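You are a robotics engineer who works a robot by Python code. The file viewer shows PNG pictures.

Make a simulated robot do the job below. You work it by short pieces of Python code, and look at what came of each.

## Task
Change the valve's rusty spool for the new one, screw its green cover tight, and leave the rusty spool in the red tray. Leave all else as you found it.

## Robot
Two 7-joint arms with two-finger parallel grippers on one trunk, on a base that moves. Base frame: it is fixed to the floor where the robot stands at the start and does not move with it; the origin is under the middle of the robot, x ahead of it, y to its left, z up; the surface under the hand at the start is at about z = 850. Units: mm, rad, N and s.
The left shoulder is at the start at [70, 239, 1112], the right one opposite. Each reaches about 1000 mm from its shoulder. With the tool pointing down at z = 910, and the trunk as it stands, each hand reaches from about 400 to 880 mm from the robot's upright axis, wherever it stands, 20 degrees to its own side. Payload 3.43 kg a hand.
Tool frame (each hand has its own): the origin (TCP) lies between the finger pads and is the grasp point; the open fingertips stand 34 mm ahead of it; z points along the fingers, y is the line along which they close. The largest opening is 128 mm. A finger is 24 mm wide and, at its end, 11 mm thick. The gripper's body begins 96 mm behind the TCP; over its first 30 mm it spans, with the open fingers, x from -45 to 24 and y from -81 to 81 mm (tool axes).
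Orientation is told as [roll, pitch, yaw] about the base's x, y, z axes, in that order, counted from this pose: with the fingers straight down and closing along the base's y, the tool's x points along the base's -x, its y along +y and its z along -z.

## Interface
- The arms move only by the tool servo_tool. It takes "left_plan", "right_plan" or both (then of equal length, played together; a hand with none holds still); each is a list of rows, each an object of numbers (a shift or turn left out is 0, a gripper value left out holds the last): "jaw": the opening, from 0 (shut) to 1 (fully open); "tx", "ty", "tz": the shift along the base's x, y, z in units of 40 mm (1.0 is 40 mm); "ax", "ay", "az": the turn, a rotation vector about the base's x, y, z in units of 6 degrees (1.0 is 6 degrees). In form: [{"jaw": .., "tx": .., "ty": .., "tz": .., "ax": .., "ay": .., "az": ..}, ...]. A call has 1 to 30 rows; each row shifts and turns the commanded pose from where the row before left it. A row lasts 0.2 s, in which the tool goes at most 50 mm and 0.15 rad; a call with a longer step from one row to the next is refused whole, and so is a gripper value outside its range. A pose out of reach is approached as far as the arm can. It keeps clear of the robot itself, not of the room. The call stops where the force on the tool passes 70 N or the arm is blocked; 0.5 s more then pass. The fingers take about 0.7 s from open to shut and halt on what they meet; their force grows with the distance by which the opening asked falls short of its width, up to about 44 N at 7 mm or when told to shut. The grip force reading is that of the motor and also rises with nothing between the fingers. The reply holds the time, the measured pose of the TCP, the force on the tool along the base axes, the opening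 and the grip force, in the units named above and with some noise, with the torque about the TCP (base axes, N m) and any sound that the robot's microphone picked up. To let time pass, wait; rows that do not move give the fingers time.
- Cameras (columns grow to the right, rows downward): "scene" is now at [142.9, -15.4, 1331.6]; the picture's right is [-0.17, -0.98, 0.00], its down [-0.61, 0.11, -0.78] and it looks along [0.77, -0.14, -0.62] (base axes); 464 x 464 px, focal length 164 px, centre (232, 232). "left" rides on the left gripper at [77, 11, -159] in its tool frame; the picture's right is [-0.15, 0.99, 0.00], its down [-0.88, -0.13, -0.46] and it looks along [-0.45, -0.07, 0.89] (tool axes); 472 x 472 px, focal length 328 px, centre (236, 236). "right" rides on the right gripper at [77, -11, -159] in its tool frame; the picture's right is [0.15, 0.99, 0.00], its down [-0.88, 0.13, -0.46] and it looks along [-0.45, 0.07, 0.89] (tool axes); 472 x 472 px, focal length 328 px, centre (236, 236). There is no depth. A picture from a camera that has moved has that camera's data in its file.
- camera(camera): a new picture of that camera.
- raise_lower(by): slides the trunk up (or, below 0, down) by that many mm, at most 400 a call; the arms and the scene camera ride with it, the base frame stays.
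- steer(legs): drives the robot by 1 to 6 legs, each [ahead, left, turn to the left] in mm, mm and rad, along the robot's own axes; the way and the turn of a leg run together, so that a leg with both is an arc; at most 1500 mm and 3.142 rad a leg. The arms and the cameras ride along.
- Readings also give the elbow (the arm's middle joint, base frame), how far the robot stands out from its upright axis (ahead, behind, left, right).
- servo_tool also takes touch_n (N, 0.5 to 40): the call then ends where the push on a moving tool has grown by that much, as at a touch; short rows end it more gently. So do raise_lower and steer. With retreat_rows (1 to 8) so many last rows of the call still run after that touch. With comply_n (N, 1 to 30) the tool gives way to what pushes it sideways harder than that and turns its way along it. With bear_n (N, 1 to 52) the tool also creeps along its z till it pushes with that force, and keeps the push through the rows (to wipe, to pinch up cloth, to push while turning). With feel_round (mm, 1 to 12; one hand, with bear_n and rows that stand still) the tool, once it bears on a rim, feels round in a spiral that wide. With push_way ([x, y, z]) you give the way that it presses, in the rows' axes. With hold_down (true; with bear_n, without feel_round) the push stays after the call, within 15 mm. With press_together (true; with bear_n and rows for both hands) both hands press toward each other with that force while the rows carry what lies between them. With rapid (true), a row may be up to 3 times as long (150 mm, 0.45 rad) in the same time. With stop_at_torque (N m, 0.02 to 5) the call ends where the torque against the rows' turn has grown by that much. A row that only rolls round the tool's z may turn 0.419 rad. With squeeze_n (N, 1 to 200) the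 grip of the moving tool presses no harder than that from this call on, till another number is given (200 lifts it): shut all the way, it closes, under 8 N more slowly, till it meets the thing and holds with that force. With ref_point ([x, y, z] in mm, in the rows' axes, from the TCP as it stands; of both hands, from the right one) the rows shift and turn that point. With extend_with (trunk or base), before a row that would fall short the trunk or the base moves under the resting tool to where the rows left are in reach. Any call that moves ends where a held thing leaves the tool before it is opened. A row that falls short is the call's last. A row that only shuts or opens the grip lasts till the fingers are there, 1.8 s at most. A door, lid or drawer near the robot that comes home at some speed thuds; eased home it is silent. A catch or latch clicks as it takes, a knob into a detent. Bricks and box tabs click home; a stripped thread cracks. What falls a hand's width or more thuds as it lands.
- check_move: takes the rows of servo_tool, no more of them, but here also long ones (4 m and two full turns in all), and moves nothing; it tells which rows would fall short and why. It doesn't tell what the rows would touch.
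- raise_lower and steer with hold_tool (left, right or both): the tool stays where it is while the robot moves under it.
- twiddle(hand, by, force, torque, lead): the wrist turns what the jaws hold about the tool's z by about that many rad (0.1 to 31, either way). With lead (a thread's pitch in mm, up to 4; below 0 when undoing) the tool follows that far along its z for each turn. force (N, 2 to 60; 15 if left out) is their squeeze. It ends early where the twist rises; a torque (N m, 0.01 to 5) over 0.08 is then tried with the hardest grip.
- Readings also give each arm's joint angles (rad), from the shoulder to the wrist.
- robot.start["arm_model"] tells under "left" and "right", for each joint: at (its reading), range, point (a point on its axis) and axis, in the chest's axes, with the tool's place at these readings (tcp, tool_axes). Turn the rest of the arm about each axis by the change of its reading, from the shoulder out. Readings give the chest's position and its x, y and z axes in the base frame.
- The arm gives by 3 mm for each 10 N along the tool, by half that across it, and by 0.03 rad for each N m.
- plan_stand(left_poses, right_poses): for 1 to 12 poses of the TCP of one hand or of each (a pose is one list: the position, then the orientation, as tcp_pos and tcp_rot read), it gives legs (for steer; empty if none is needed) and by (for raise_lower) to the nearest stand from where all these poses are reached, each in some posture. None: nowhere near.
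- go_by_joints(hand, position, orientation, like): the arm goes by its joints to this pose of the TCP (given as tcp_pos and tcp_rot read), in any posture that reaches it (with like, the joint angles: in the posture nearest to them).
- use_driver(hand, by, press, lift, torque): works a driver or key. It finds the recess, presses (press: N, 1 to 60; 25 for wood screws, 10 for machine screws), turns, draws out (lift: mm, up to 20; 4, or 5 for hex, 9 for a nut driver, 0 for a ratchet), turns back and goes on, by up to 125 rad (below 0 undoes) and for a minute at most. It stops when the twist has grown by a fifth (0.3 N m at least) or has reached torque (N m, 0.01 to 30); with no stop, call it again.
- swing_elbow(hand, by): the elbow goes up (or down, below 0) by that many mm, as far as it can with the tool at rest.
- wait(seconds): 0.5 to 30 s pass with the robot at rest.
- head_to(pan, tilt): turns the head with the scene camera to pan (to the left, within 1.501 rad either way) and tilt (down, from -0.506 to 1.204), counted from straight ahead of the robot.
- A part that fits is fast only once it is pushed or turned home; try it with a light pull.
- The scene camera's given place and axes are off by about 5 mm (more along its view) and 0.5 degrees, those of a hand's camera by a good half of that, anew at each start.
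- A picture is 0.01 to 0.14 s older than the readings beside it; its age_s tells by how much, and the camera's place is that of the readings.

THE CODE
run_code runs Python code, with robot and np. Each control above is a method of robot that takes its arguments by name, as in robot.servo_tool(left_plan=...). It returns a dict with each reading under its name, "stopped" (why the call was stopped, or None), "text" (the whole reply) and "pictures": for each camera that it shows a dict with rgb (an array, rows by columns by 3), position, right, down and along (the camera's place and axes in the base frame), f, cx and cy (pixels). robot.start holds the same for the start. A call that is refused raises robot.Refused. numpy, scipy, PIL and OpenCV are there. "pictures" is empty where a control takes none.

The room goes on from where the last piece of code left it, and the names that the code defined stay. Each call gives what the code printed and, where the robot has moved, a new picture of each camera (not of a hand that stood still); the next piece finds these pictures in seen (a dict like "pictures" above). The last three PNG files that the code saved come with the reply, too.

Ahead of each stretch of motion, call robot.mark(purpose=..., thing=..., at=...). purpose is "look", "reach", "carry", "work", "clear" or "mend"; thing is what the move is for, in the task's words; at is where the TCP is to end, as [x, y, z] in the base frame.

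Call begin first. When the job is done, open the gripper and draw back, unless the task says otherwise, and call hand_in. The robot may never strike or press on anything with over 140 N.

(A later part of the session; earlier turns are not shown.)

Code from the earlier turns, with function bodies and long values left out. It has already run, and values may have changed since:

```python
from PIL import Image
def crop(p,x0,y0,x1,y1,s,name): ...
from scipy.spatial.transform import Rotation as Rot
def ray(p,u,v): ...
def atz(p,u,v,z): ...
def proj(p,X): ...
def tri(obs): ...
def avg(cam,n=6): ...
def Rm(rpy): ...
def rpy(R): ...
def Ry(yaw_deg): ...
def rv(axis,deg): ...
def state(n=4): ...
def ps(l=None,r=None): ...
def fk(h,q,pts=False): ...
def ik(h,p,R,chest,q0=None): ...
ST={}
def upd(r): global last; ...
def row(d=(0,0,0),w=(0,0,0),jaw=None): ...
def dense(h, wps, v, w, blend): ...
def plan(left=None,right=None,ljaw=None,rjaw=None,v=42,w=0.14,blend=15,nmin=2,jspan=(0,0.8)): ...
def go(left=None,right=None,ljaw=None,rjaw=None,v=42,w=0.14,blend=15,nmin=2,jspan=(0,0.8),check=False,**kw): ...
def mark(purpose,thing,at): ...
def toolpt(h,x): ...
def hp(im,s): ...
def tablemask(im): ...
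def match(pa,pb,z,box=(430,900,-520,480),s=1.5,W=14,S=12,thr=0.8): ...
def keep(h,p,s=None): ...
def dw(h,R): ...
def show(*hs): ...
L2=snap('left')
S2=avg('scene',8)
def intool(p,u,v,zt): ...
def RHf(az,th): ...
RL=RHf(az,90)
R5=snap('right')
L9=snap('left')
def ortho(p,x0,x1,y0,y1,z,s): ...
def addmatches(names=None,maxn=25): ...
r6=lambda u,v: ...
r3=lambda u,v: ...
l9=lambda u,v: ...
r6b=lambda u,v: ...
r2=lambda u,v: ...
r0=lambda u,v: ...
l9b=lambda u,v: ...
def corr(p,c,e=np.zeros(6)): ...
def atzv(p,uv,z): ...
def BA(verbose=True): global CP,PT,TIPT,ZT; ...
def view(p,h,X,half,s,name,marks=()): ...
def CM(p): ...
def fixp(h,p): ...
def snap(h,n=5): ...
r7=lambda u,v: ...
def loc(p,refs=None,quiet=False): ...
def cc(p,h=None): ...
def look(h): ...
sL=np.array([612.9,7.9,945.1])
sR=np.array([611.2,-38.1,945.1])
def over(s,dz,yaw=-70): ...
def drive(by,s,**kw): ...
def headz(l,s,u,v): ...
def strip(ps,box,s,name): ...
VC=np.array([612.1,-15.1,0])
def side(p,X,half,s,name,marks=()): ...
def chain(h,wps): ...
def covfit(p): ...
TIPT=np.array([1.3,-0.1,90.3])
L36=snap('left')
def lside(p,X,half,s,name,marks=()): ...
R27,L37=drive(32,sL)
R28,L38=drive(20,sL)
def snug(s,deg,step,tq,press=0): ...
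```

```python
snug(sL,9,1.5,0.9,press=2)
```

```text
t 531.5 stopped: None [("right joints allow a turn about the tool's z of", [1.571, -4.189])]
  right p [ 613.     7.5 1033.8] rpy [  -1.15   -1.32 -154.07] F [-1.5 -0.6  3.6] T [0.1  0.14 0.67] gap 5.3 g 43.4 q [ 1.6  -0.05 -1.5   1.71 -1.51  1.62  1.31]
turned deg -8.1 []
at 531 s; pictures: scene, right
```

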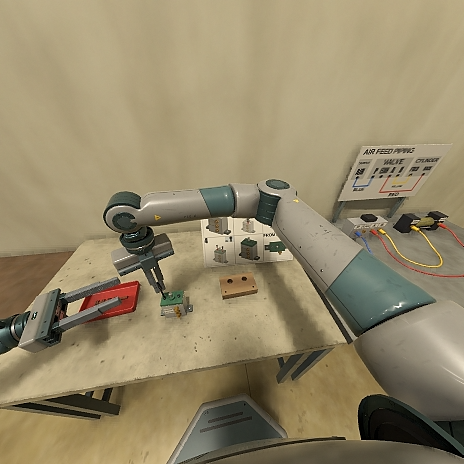

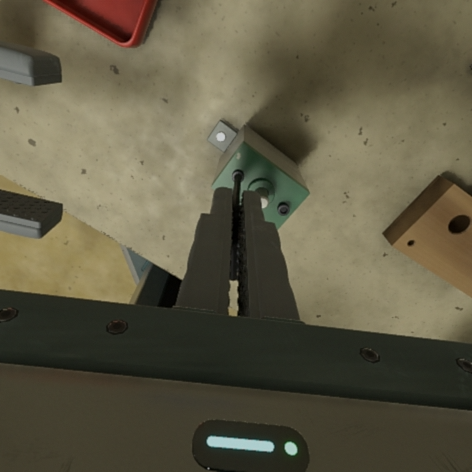

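```python
Ra=snap('right');La=snap('left')
snug(sL,10,2.5,0.5,press=0)
Rb=snap('right');Lb=snap('left')
strip([R28,Ra,Rb],(205,160,275,320),5,'a.png');strip([L38,La,Lb],(215,90,305,270),4,'b.png')
```

```text
t 532.7 stopped: None [("right joints allow a turn about the tool's z of", [1.396, -4.363])]
  right p [ 613.2    7.4 1033.8] rpy [  -1.03   -1.15 -164.15] F [ 1.7 -1.4  4.9] T [0.25 0.18 0.69] gap 7.2 g 44.4 q [ 1.6  -0.04 -1.5   1.72 -1.52  1.62  1.49]
turned deg -10.1 []
at 533 s; pictures: scene, right, a.png, b.png
```

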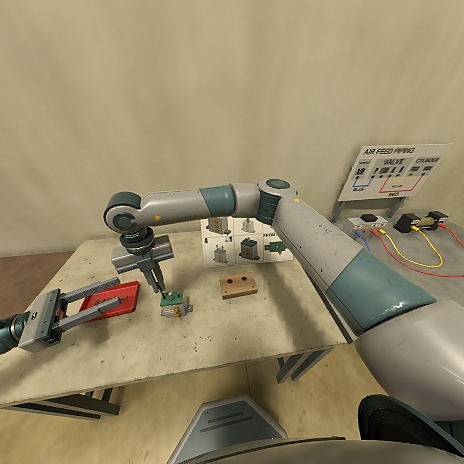

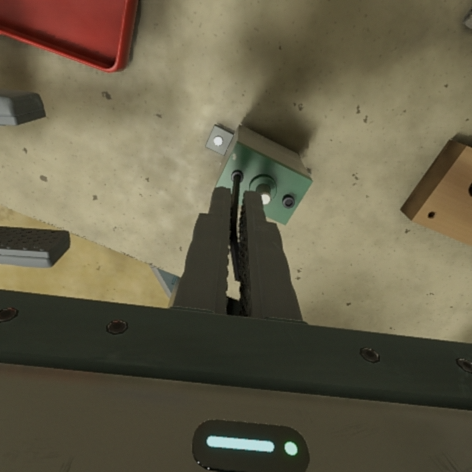

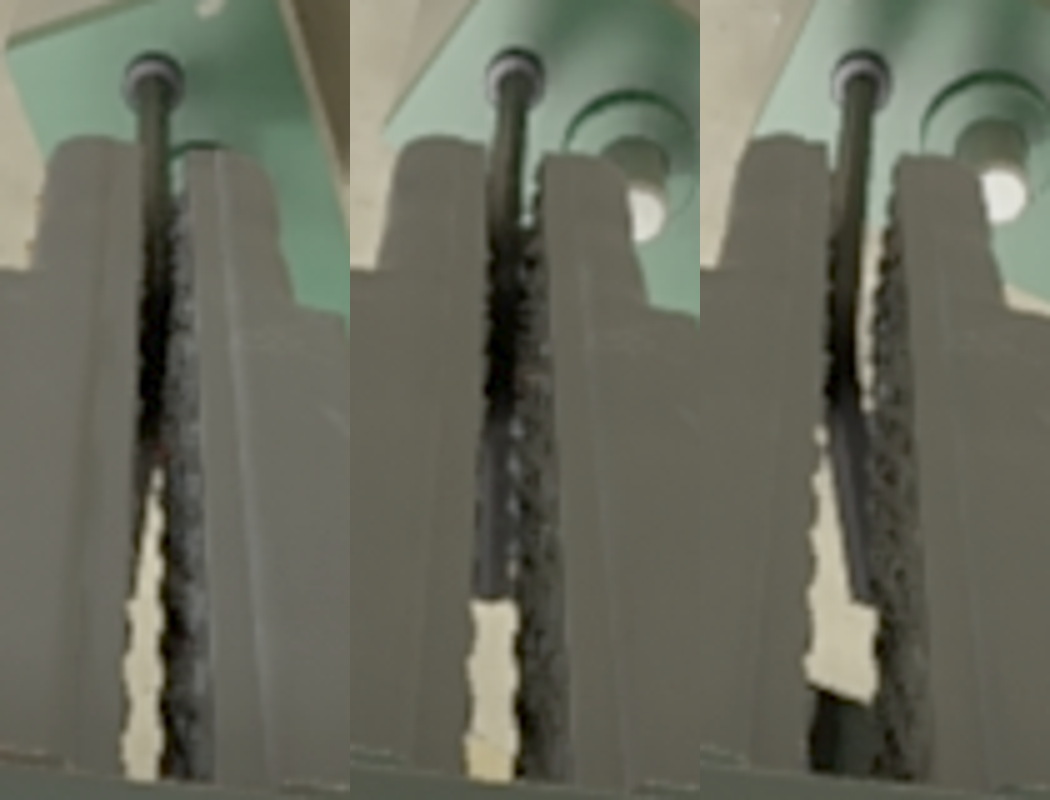

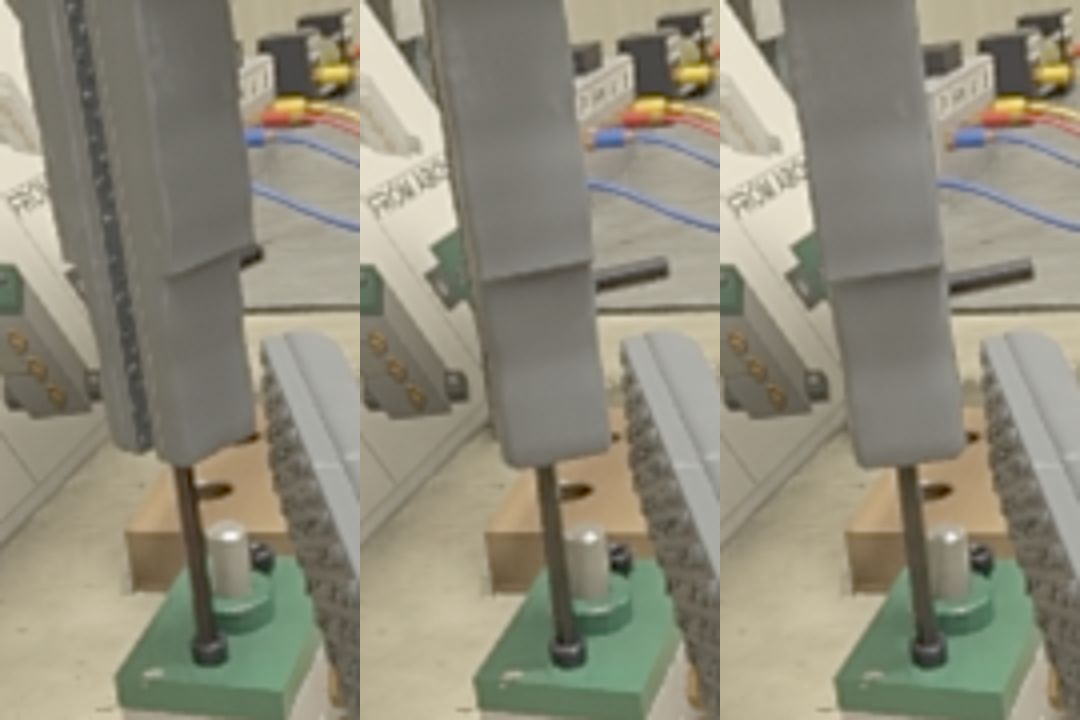

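```python
p0=ST['right']['p'];R0_=ST['right']['R'];Rd=Ry(-60);tg=sR+[0,0,7.5]-Rd@TIPT
Rrel=rv([0,0,1],20)@R0_;tip=toolpt('right',TIPT);p1=tip-Rrel@TIPT
mark('reach','right cover screw',tg)
go(right=[(p1+[0,0,1],Rrel),(p1+[0,0,10],Rrel),([p0[0],p0[1],1068],Ry(-125)),([tg[0],tg[1],1068],Ry(-85)),(tg+[0,0,1.2],Rd)],v=12,w=0.12,blend=5)
R29=look('right');print(toolpt('right',TIPT)-sR);L39=snap('left')
view(R29,'r',sR,60,8,'a.png',[sR+[0,0,2],toolpt('right',TIPT)]);lside(L39,sR,45,10,'b.png',[sR+[0,0,2],toolpt('right',TIPT)])
```

```text
t 536.7 stopped: None [("right joints allow a turn about the tool's z of", [3.316, -2.618])]
  right p [ 611.   -39.  1040.9] rpy [  0.29  -0.06 -61.36] F [ 0.  -0.4 -0.7] T [0.02 0.03 0.01] gap 4.3 g 44.3 q [ 1.58  0.05 -1.46  1.85 -1.54  1.68 -0.27]
loc n 290 med 0.05 e [0.574 0.034 0.153] tp [ 610.703  -39.06  1040.666] rpy [  0.248  -0.099 -61.413]
[-0.79   0.184  5.265]
a.png origin 177 116 scale 8
b.png origin 234 185 scale 10
at 537 s; pictures: scene, right, a.png, b.png
```

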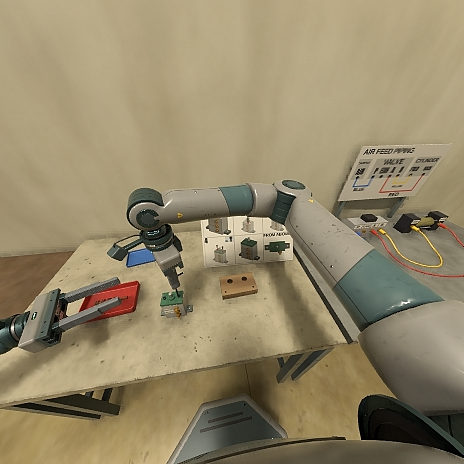

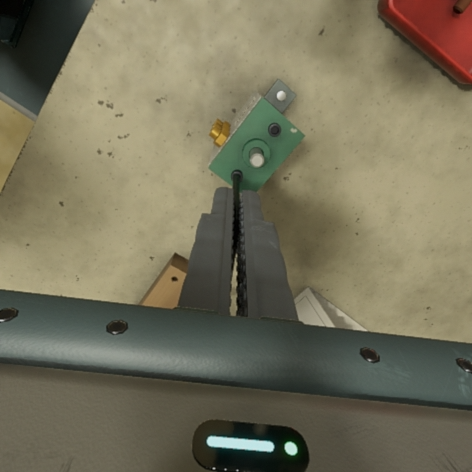

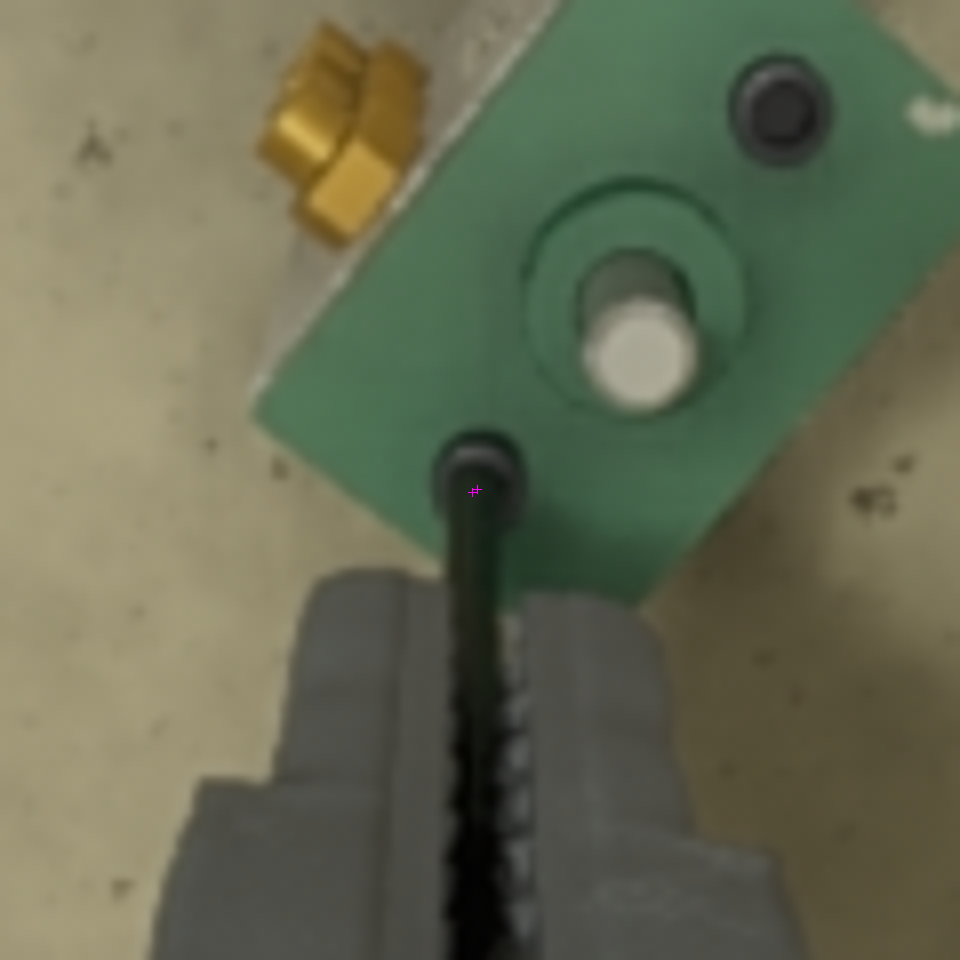

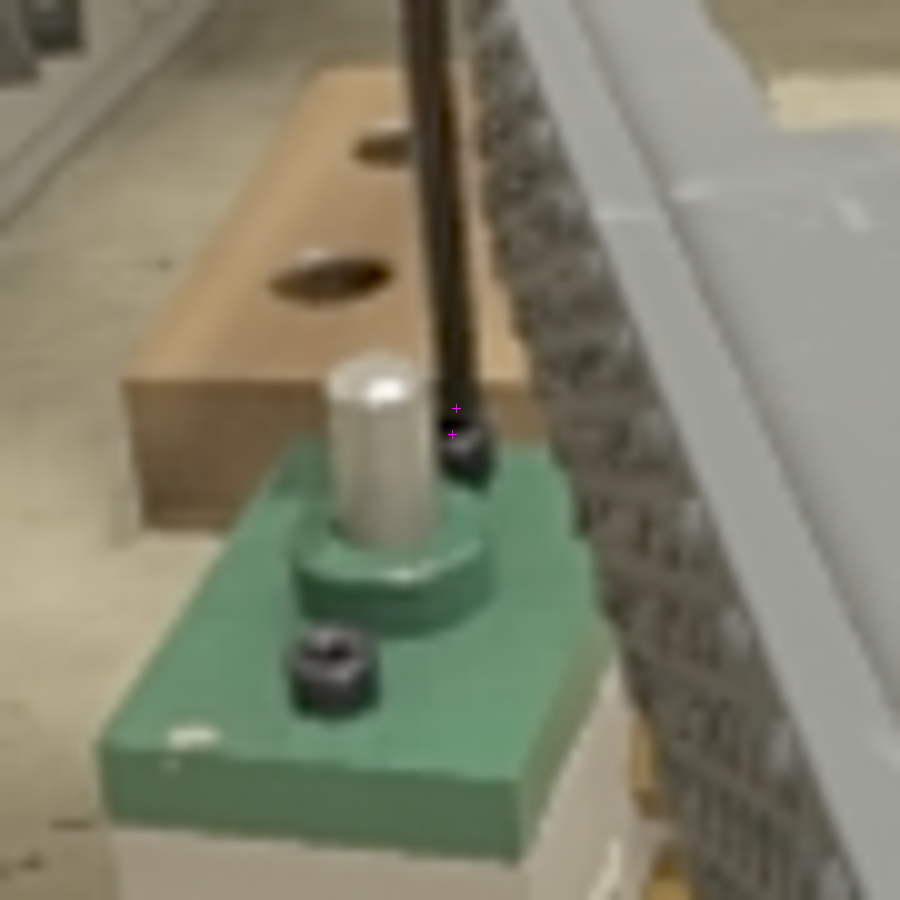

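```python
mark('work','right cover screw',ST['right']['p'])
R30,L40=drive(24,sR)
strip([L9,L39,L40],(267,212,291,242),15,'c.png')
```

```text
t 595.6 stopped: the twist has grown [('turned', 12.671)]
  right p [ 611.4  -38.  1032.8] rpy [  0.11  -1.43 -89.09] F [-0.6 -0.5  0. ] T [-0.02  0.09 -0.04] gap 4.3 g 44.4 q [ 1.58  0.04 -1.48  1.83 -1.54  1.68  0.21]
['turned: 12.671', 'stopped: the twist has grown']
loc n 306 med 0.1 e [ 0.74  -0.375 -0.397] tp [ 611.498  -37.998 1032.569] rpy [  0.118  -1.512 -89.609]
tip [611.591 -39.08  942.266]
a.png origin 191 133 scale 8
b.png origin 235 184 scale 10
at 596 s; pictures: scene, right, a.png, b.png, c.png
```

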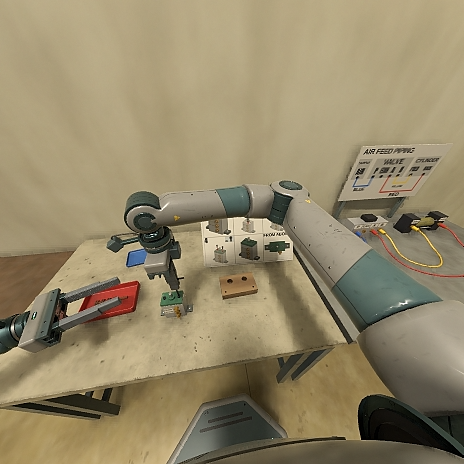

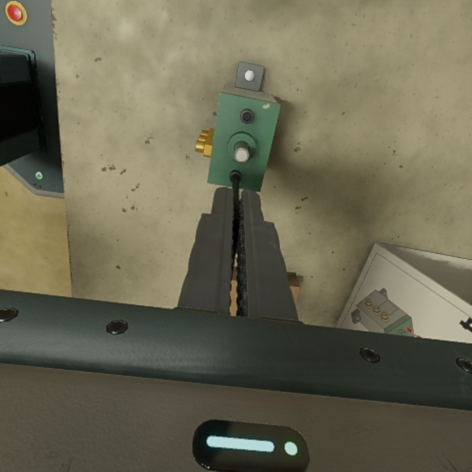

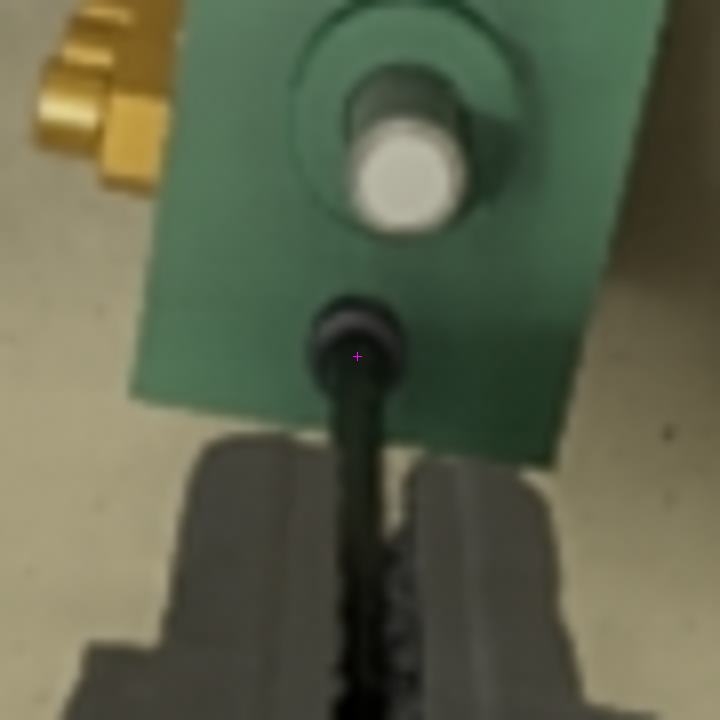

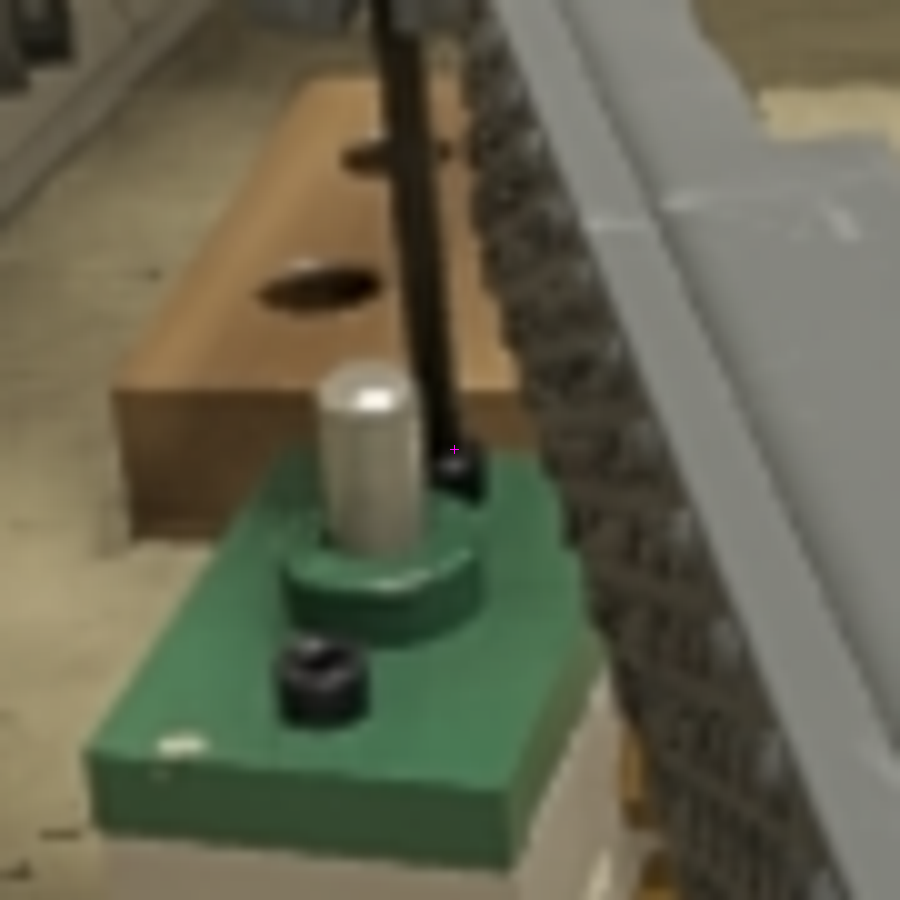

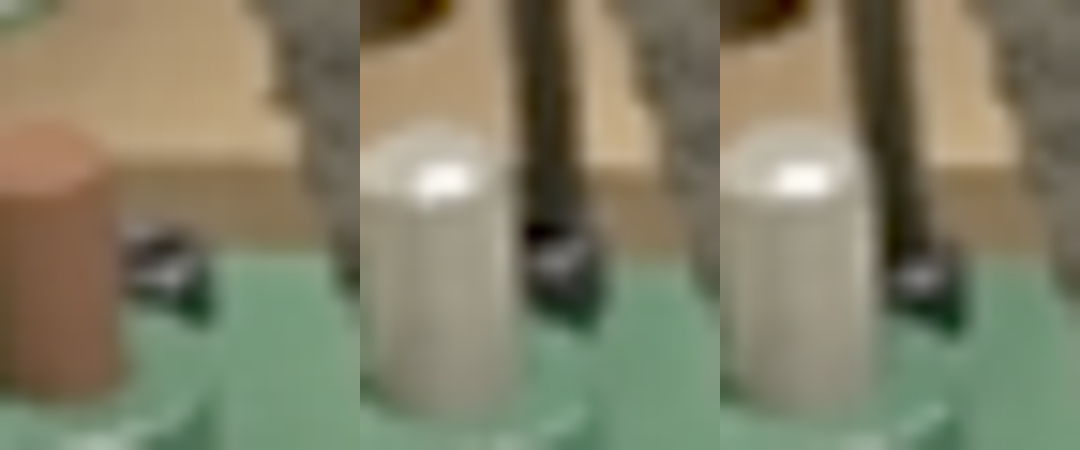

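```python
for i,d in enumerate([12,8,8,8,8,8]):
    snug(sR,d,4,1.2,press=2.5 if i==0 else 0)
    if ST['right']['gap']>6 or ST['right']['T'][2]>0.95: break
Lc=snap('left');strip([L40,Lc],(215,90,325,270),4,'b.png')
```

```text
t 596.7 stopped: None [("right joints allow a turn about the tool's z of", [2.618, -3.316])]
  right p [ 611.2  -37.7 1032.8] rpy [  0.    -1.66 -99.52] F [-2.1 -1.   7.1] T [-0.08  0.12  0.32] gap 4.4 g 44.0 q [ 1.58  0.03 -1.48  1.82 -1.53  1.68  0.38]
turned deg -9.9 []
t 597.6 stopped: None [("right joints allow a turn about the tool's z of", [2.443, -3.491])]
  right p [ 611.   -37.9 1032.7] rpy [   0.06   -1.72 -107.26] F [-1.6 -0.8  7.3] T [-0.02  0.23  0.48] gap 4.5 g 43.4 q [ 1.58  0.04 -1.48  1.82 -1.53  1.68  0.52]
turned deg -7.7 []
t 598.4 stopped: None [("right joints allow a turn about the tool's z of", [2.269, -3.665])]
  right p [ 610.9  -38.  1032.7] rpy [   0.06   -1.83 -114.82] F [-1.1 -1.4  7.1] T [0.02 0.31 0.6 ] gap 4.5 g 44.2 q [ 1.58  0.04 -1.48  1.82 -1.52  1.68  0.65]
turned deg -7.6 []
t 599.2 stopped: None [("right joints allow a turn about the tool's z of", [2.094, -3.665])]
  right p [ 611.2  -38.1 1032.7] rpy [  -0.29   -1.95 -123.01] F [-1.7 -1.7  8. ] T [0.03 0.42 0.6 ] gap 5.3 g 44.3 q [ 1.58  0.04 -1.48  1.81 -1.52  1.68  0.78]
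turned deg -8.2 []
t 600.2 stopped: None [("right joints allow a turn about the tool's z of", [2.094, -3.84])]
  right p [ 611.8  -38.2 1032.7] rpy [  -0.4    -2.01 -131.15] F [-0.5 -1.6  7.4] T [0.11 0.4  0.64] gap 6.8 g 43.5 q [ 1.58  0.04 -1.48  1.81 -1.51  1.67  0.92]
turned deg -8.1 []
at 600 s; pictures: scene, right, b.png
```

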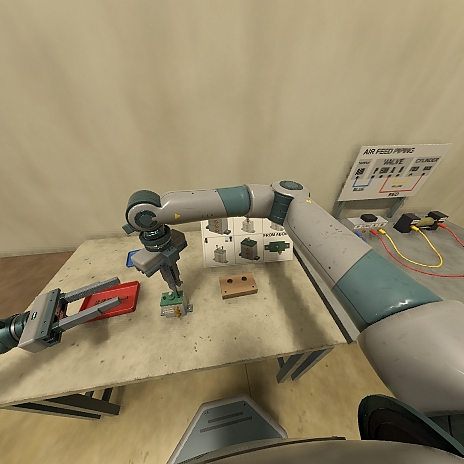

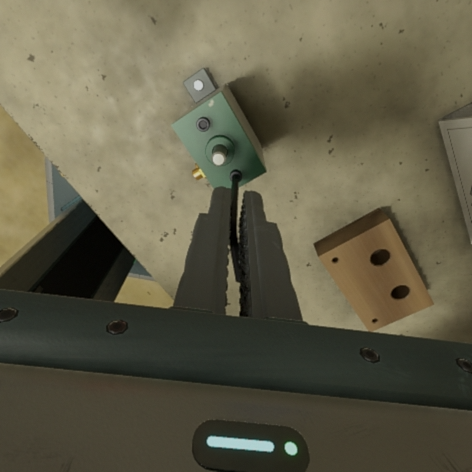

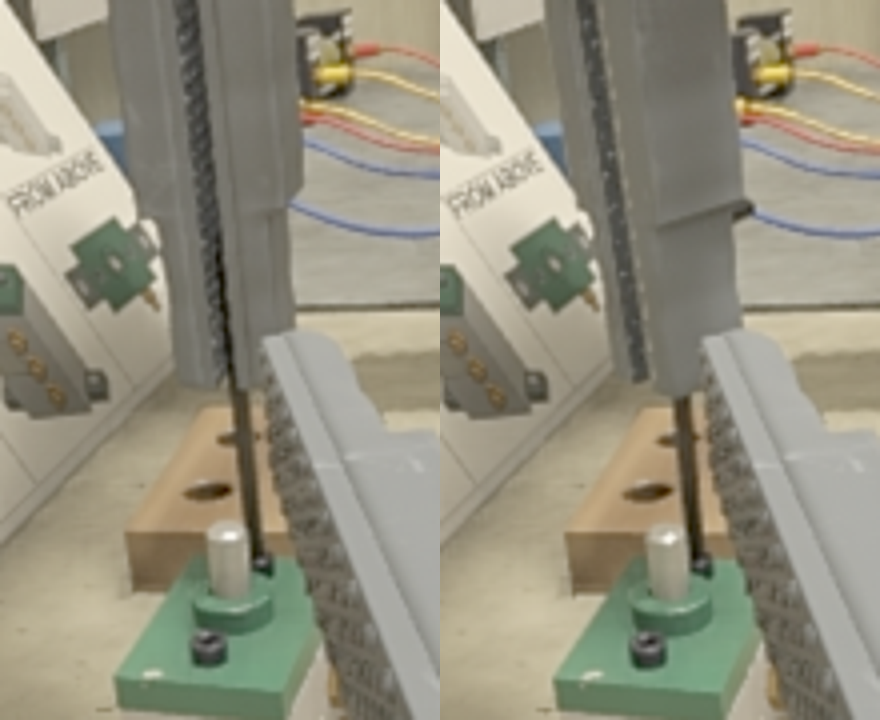

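```python
p0=ST['right']['p'];R0_=ST['right']['R'];Rrel=rv([0,0,1],16)@R0_;tip=toolpt('right',TIPT);p1=tip-Rrel@TIPT
K=np.array([635,0,1041.]);Rr=Ry(20)@rv([0,1,0],-0.6);tg=K-Rr@[0.8,0,60]
mark('carry','hex key',tg)
pl=plan(right=[(p1+[0,0,1],Rrel),(p1+[0,0,11],Rrel),([p0[0],p0[1],1070],Ry(-95)),(tg*0.6+0.4*np.array([p0[0],p0[1],1085]),Ry(-30)),(tg+[0,0,2.3],Rr)],v=13,w=0.147,blend=5)
n=len(pl['right_plan']);ll=plan(left=[(K-(32.5+22)*RL[:,2],RL)],ljaw=26,v=20)['left_plan'];pl['left_plan']=[row()]*(n-len(ll))+ll
t=robot.check_move(**pl)['text'];print(n,t)
if 'every row' in t:
    upd(robot.servo_tool(**pl));show()
    R31=look('right');L41=snap('left')
    print('key in left',ST['left']['R'].T@(toolpt('right',[0.8,0,60])-ST['left']['p']))
    view(R31,'r',VC+[0,0,945],60,8,'a.png',[sL,sR,PT['stem'],PT['cA'],PT['cB'],PT['cC']]);crop(L41,130,20,330,220,4,'b.png')
```

```text
21 every row is in reach
t 605.0 stopped: None [("left joints allow a turn about the tool's z of", [2.094, -5.934]), ("right joints allow a turn about the tool's z of", [5.236, -1.222])]
  left p [ 616.7   52.5 1042.9] rpy [-107.49   89.67    2.69] F [-0.3  0.5  0.7] T [ 0.01  0.01 -0.03] gap 26.2 g 0.1 q [ 0.91  1.36 -1.44  2.23  0.38  0.43 -2.44]
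  right p [ 637.2    0.4 1100.8] rpy [ 0.74  0.29 18.79] F [ 1.2  0.2 -0.4] T [0.   0.02 0.02] gap 4.2 g 44.7 q [ 1.66 -0.04 -1.38  1.65 -1.47  1.74 -1.76]
loc n 393 med 0.07 e [-1.275 -0.654 -0.143] tp [ 636.051   -0.242 1100.562] rpy [ 0.743  0.164 18.718]
key in left [-2.422  0.995 55.373]
a.png origin 171 69 scale 8
at 605 s; pictures: scene, right, left, a.png, b.png
```

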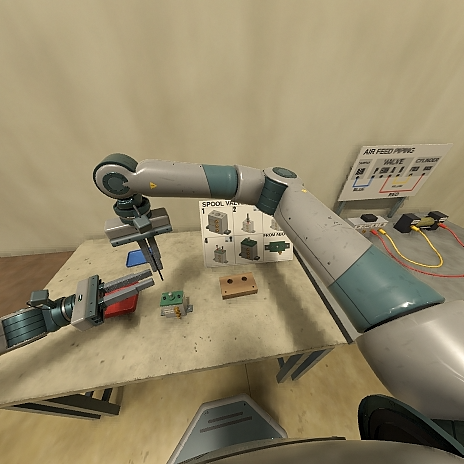

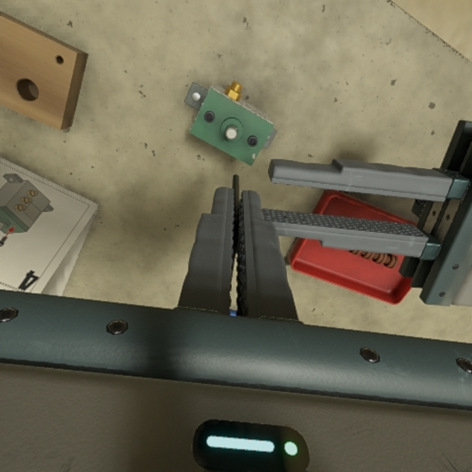

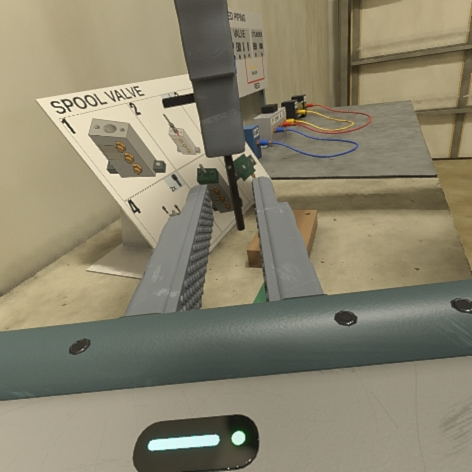

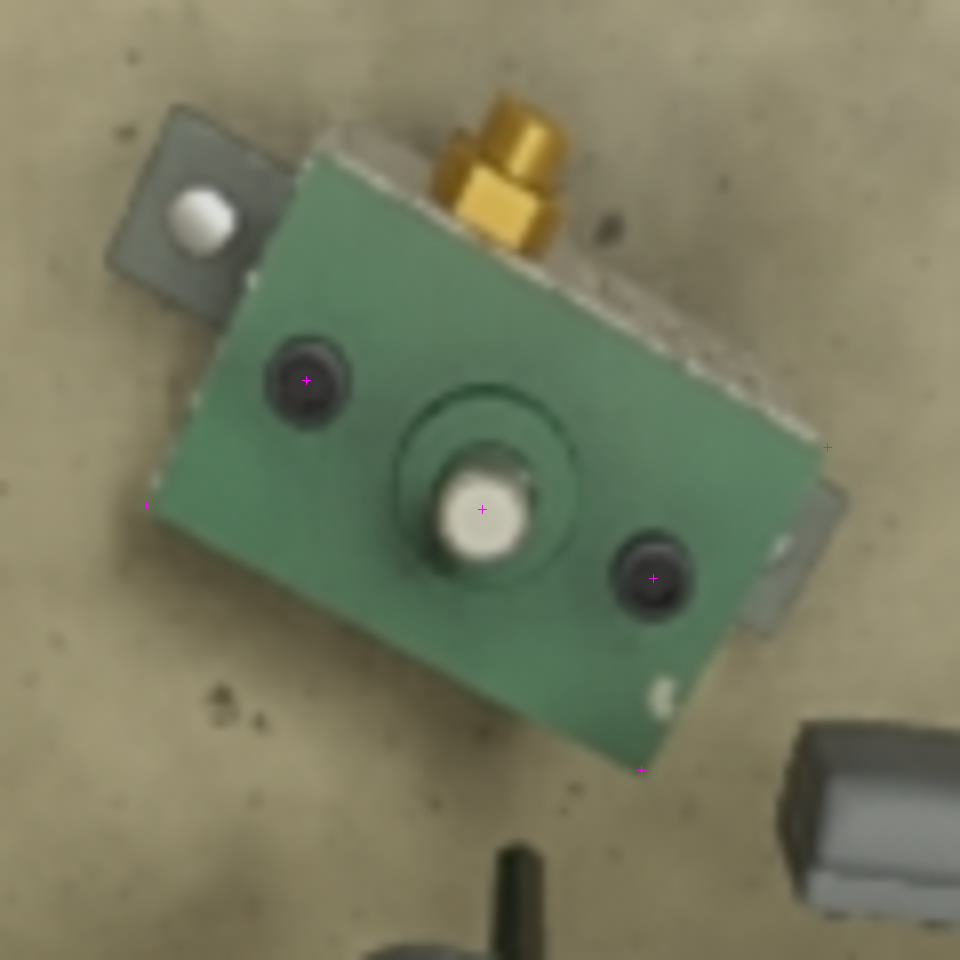

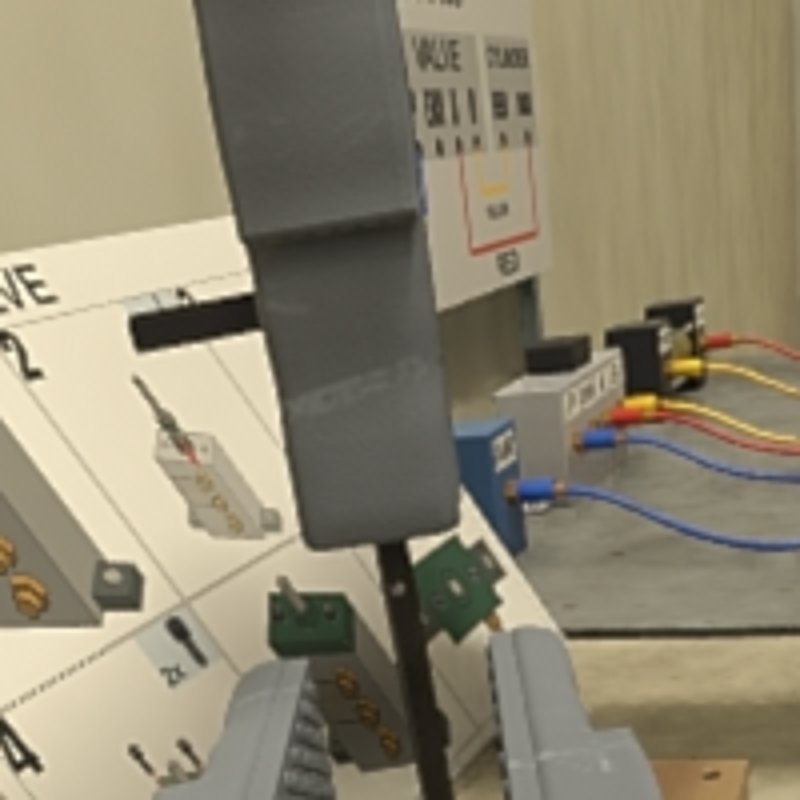

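```python
q=cc(L41);ka=intool(q,130+393/4,20+550/4,55.4);kb=intool(q,130+434/4,20+795/4,55.4);print(ka,kb)
ang=np.degrees(np.arctan2((ka-kb)[1],(ka-kb)[0]));y0=kb[1]+(ka[1]-kb[1])*(0-kb[0])/(ka[0]-kb[0]);print('angle',ang,'y',y0)
Rr_=ST['right']['R'];zl=-Rr_[:,1];xl=ST['left']['R']@(ka-kb);xl-=zl*(xl@zl);xl/=np.linalg.norm(xl);Rl=np.column_stack([xl,np.cross(zl,xl),zl])
print(np.degrees(dw('left',Rl)))
tg=toolpt('left',[-3,y0,55.4])-31.6*zl
mark('reach','hex key',tg)
go(left=[(tg,Rl)],v=12)
print('key in left',ST['left']['R'].T@(toolpt('right',[0.8,0,60])-ST['left']['p']))
R32=snap('right');L42=snap('left');strip([R5,R32],(200,150,290,240),6,'a.png');crop(L42,130,20,330,260,4,'b.png')
```

```text
[20.392  0.248 55.4  ] [-24.262   0.792  55.4  ]
angle -0.6980495549581969 y 0.49653612447531625
[ 0.563  0.936 -1.459]
t 606.2 stopped: None [("left joints allow a turn about the tool's z of", [2.094, -5.934])]
  left p [ 623.9   30.8 1038.7] rpy [ 31.97  89.27 140.83] F [ 0.1 -0.3  0.2] T [ 0.02 -0.03  0.02] gap 26.2 g 0.0 q [ 0.95  1.31 -1.46  2.22  0.33  0.38 -2.37]
key in left [ 2.272 -1.772 32.201]
at 606 s; pictures: scene, left, a.png, b.png
```

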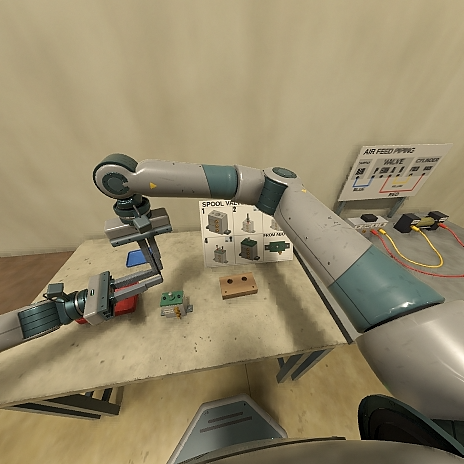

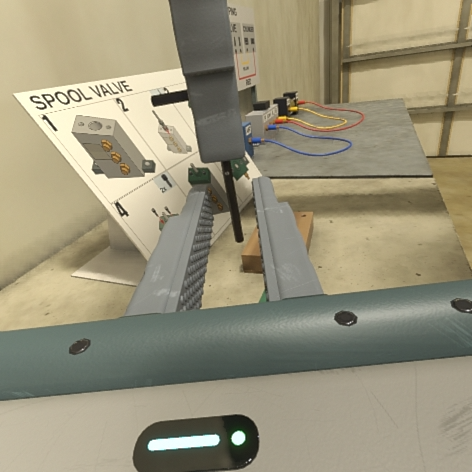

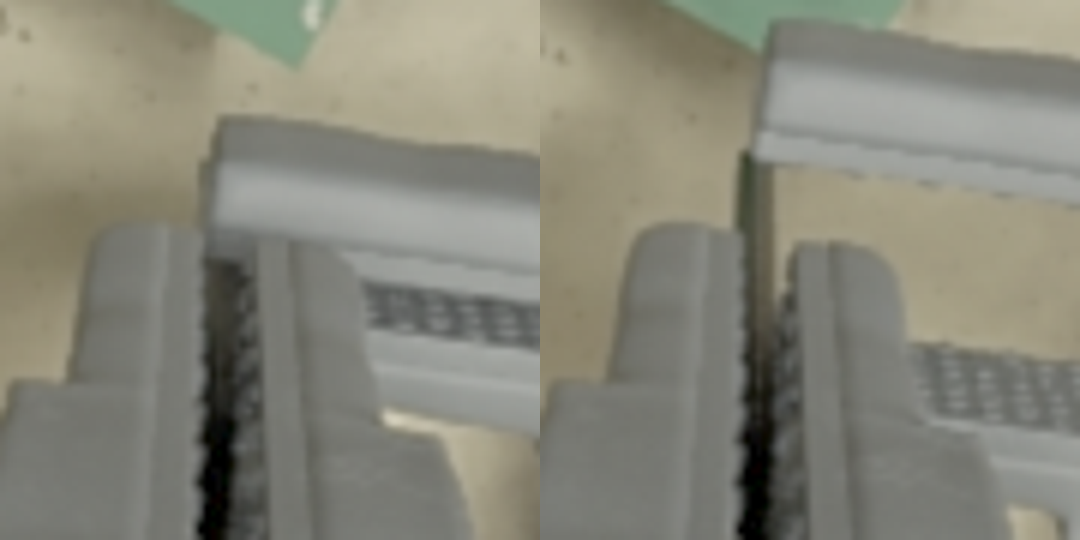

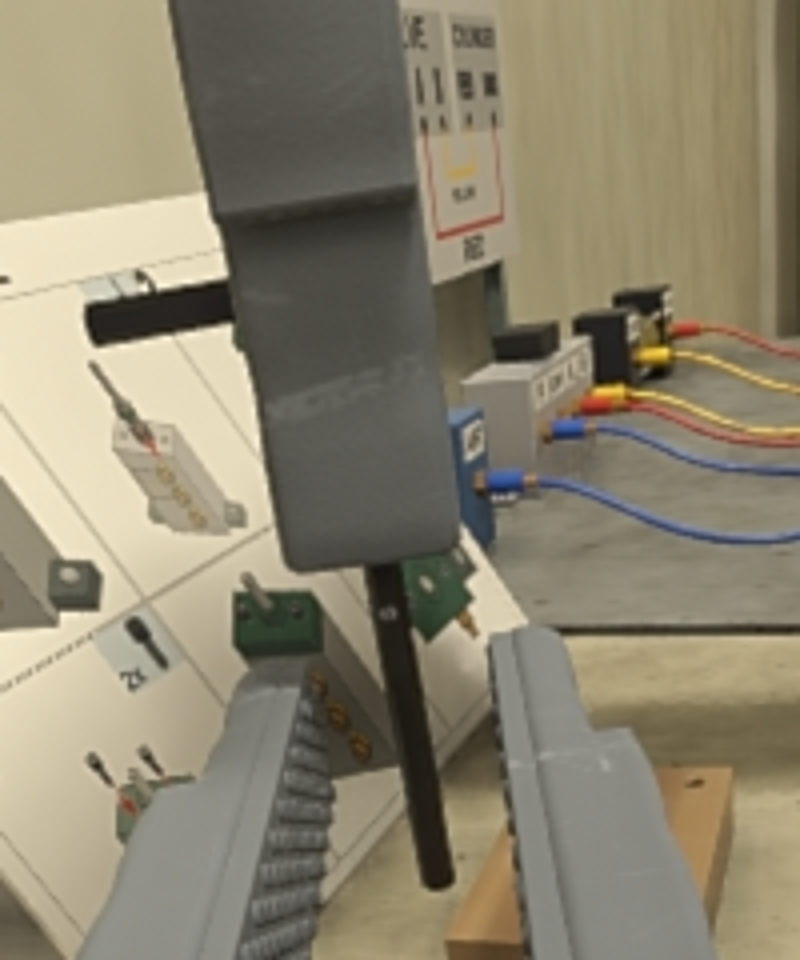

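```python
upd(robot.servo_tool(left_plan=[{'jaw':0}]));show()
if 3.5<ST['left']['gap']<6.5:
    mark('clear','hex key',ST['right']['p']+[0,0,55])
    upd(robot.servo_tool(right_plan=[row(jaw=30)]+[row((0,0,d)) for d in (10,22,23)]));show()
    L43=snap('left');crop(L43,130,20,330,260,4,'b.png')
```

```text
t 606.8 stopped: None [('left_mean force', [0.44, 0.09, -0.02]), ('right_mean force', [-0.35, -0.1, -0.48]), ("left joints allow a turn about the tool's z of", [2.094, -5.934])]
  left p [ 624.2   31.1 1038.7] rpy [ 50.53  89.04 159.22] F [1.2 0.3 0.5] T [-0.09  0.21  0.01] gap 4.2 g 44.3 q [ 0.95  1.31 -1.46  2.22  0.33  0.38 -2.37]
  right p [ 637.     0.6 1100.6] rpy [ 0.57 -0.11 18.79] F [-1.5  1.  -1.1] T [ 0.03 -0.17  0.  ] gap 4.2 g 43.9 q [ 1.66 -0.04 -1.38  1.66 -1.47  1.73 -1.76]
t 608.4 stopped: None [("right joints allow a turn about the tool's z of", [5.411, -1.222])]
  left p [ 623.9   30.5 1038.5] rpy [ 37.01  89.09 145.76] F [ 0.1 -0.2 -0.6] T [0.01 0.02 0.03] gap 4.3 g 43.7 q [ 0.95  1.3  -1.46  2.22  0.33  0.38 -2.37]
  right p [ 636.    -0.7 1155. ] rpy [ 0.52 -0.06 18.79] F [ 1.2 -0.3  0. ] T [0.02 0.03 0.01] gap 30.1 g 0.1 q [ 1.78 -0.04 -1.37  1.61 -1.35  1.74 -1.79]
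at 608 s; pictures: scene, right, left, b.png
```

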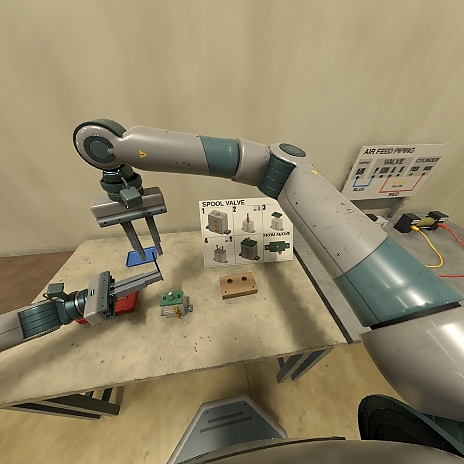

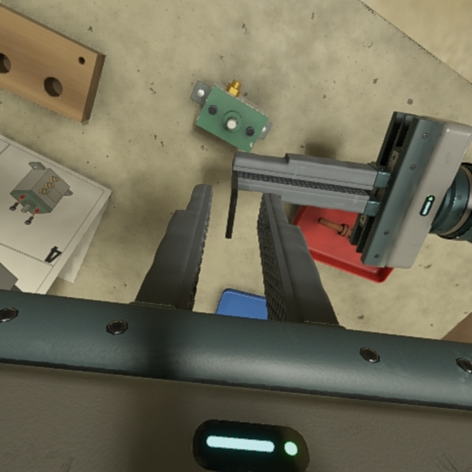

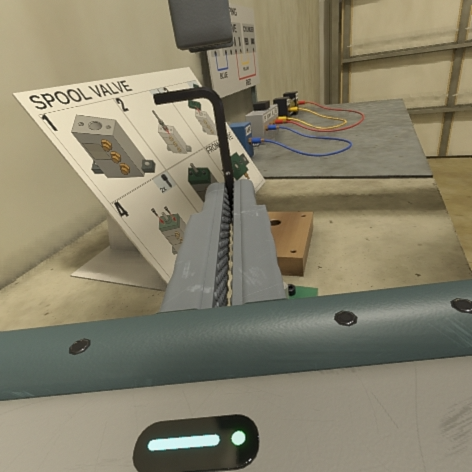

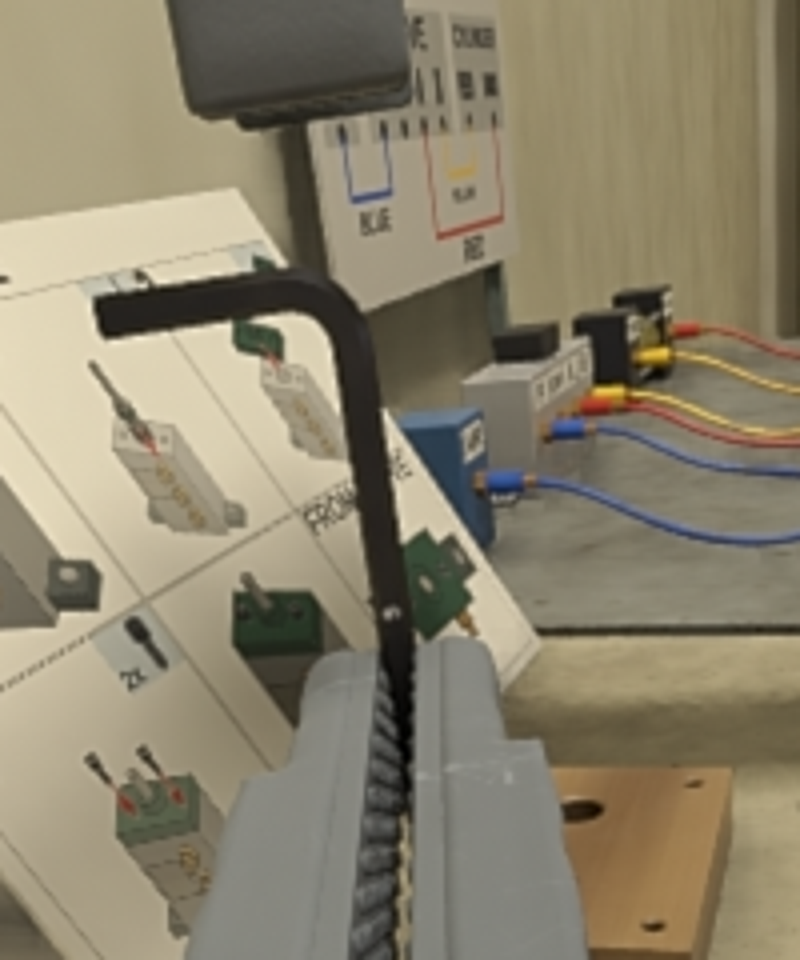

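```python
kp=np.array([622.5,422.5,0]);Rk=Ry(42.6)
a=dict(left=[(kp+[0,-30,975],Rot.from_rotvec(0.93*dw('left',Rk)).as_matrix()@ST['left']['R']),(kp+[0,0,925],Rk),(kp+[0,0,893],Rk)],right=[([585,-320,1170],Ry(5))],rjaw=128,blend=20)
t=robot.check_move(**plan(**a))['text'];print(t)
if 'every row' in t:
    mark('carry','hex key',kp+[0,0,885.5]);go(**a)
    upd(robot.servo_tool(left_plan=[row((0,0,-1.3))]*11,touch_n=2.5));show('left')
    L44=snap('left');strip([L2,L44],(130,70,310,270),3,'b.png')
```

```text
every row is in reach
t 612.4 stopped: None [("left joints allow a turn about the tool's z of", [0.873, -4.887]), ("right joints allow a turn about the tool's z of", [5.236, -1.396])]
  left p [623.5 422.3 893. ] rpy [-0.11 -0.11 42.63] F [-1.3  0.2 -0.5] T [-0.01 -0.05  0.  ] gap 4.3 g 44.1 q [ 1.48  1.44 -1.78  1.82 -1.66  1.29 -2.  ]
  right p [ 584.3 -319.9 1170.2] rpy [0.06 0.29 5.04] F [-0.8 -1.4  0.1] T [-0.03  0.   -0.02] gap 128.0 g 0.0 q [ 1.82  0.74 -1.34  2.23 -1.17  1.76 -1.67]
t 614.9 stopped: stopped in row 10 (left hand): the force on the tool changed by as much as was asked; the commanded pose now lies on the row's line, as far along as the tool got [("left joints allow a turn about the tool's z of", [0.873, -4.887])]
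  left p [622.1 422.1 884.2] rpy [-0.11 -0.11 42.63] F [ 0.3 -0.1  2.2] T [ 0.07 -0.02 -0.02] gap 4.3 g 44.4 q [ 1.47  1.44 -1.78  1.81 -1.66  1.27 -2.  ]
at 615 s; pictures: scene, right, left, b.png
```

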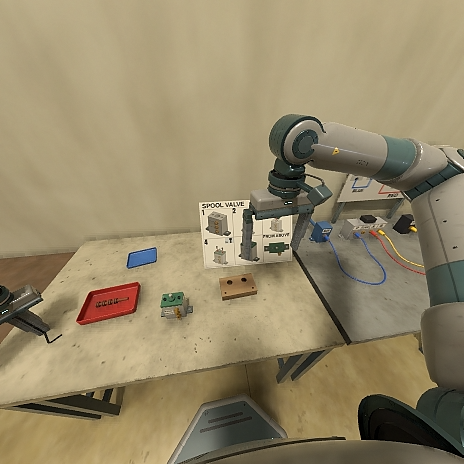

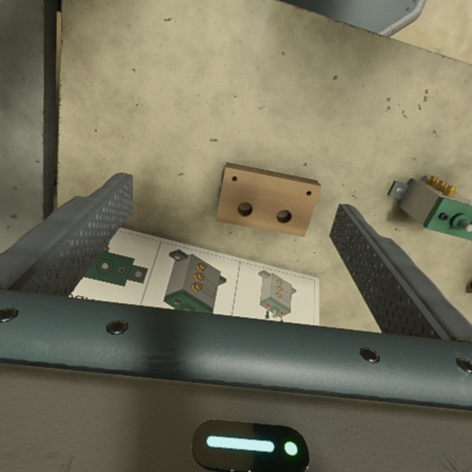

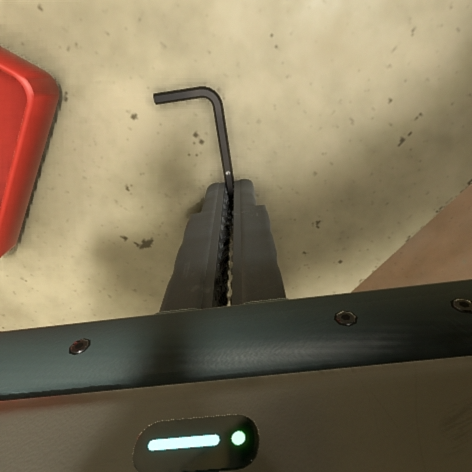

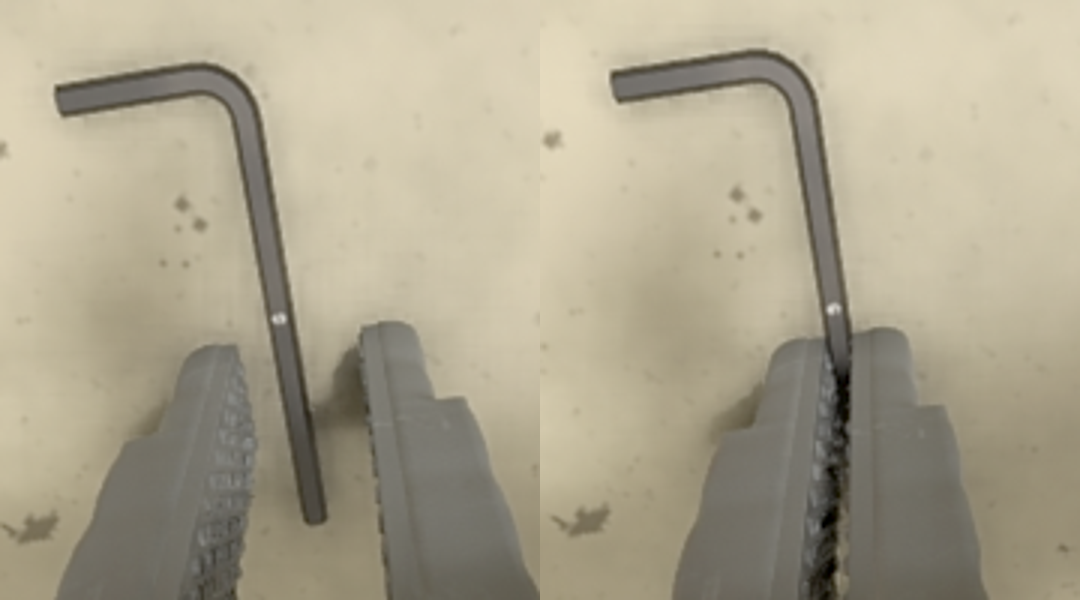

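```python
p0=ST['left']['p'];tg=np.array([615,350,1100.])
mark('clear','hex key',tg)
upd(robot.servo_tool(left_plan=[row(jaw=26)]))
go(left=[(p0+[0,0,60],None),(tg,Ry(25))],ljaw=128,jspan=(0.3,0.9))
Lf=look('left');Rf=look('right');Sf=avg('scene',8)
Image.fromarray(np.vstack([np.array(Image.fromarray(p['rgb']).crop((30,190,310,360)).resize((980,595),Image.BICUBIC)) for p in (S2,Sf)])).save('a.png')
view(Rf,'r',VC+[0,-10,930],40,9,'b.png',[sR,PT['stem']])
```

```text
t 617.6 stopped: None [("left joints allow a turn about the tool's z of", [0.873, -5.061])]
  left p [ 615.5  350.3 1099.1] rpy [ 0.29 -0.34 25.32] F [ 0.2 -0.4  0.9] T [-0.01  0.02 -0.02] gap 127.9 g 0.1 q [ 1.8   1.4  -1.55  2.   -1.44  1.78 -2.09]
loc n 142 med 0.07 e [ 0.044 -0.025  0.537] tp [ 616.077  349.309 1100.027] rpy [ 0.299 -0.343 25.313]
loc n 325 med 0.08 e [-0.349  0.306  0.523] tp [ 584.271 -319.599 1170.928] rpy [0.037 0.29  5.022]
b.png origin 406 175 scale 9
at 618 s; pictures: scene, left, a.png, b.png
```

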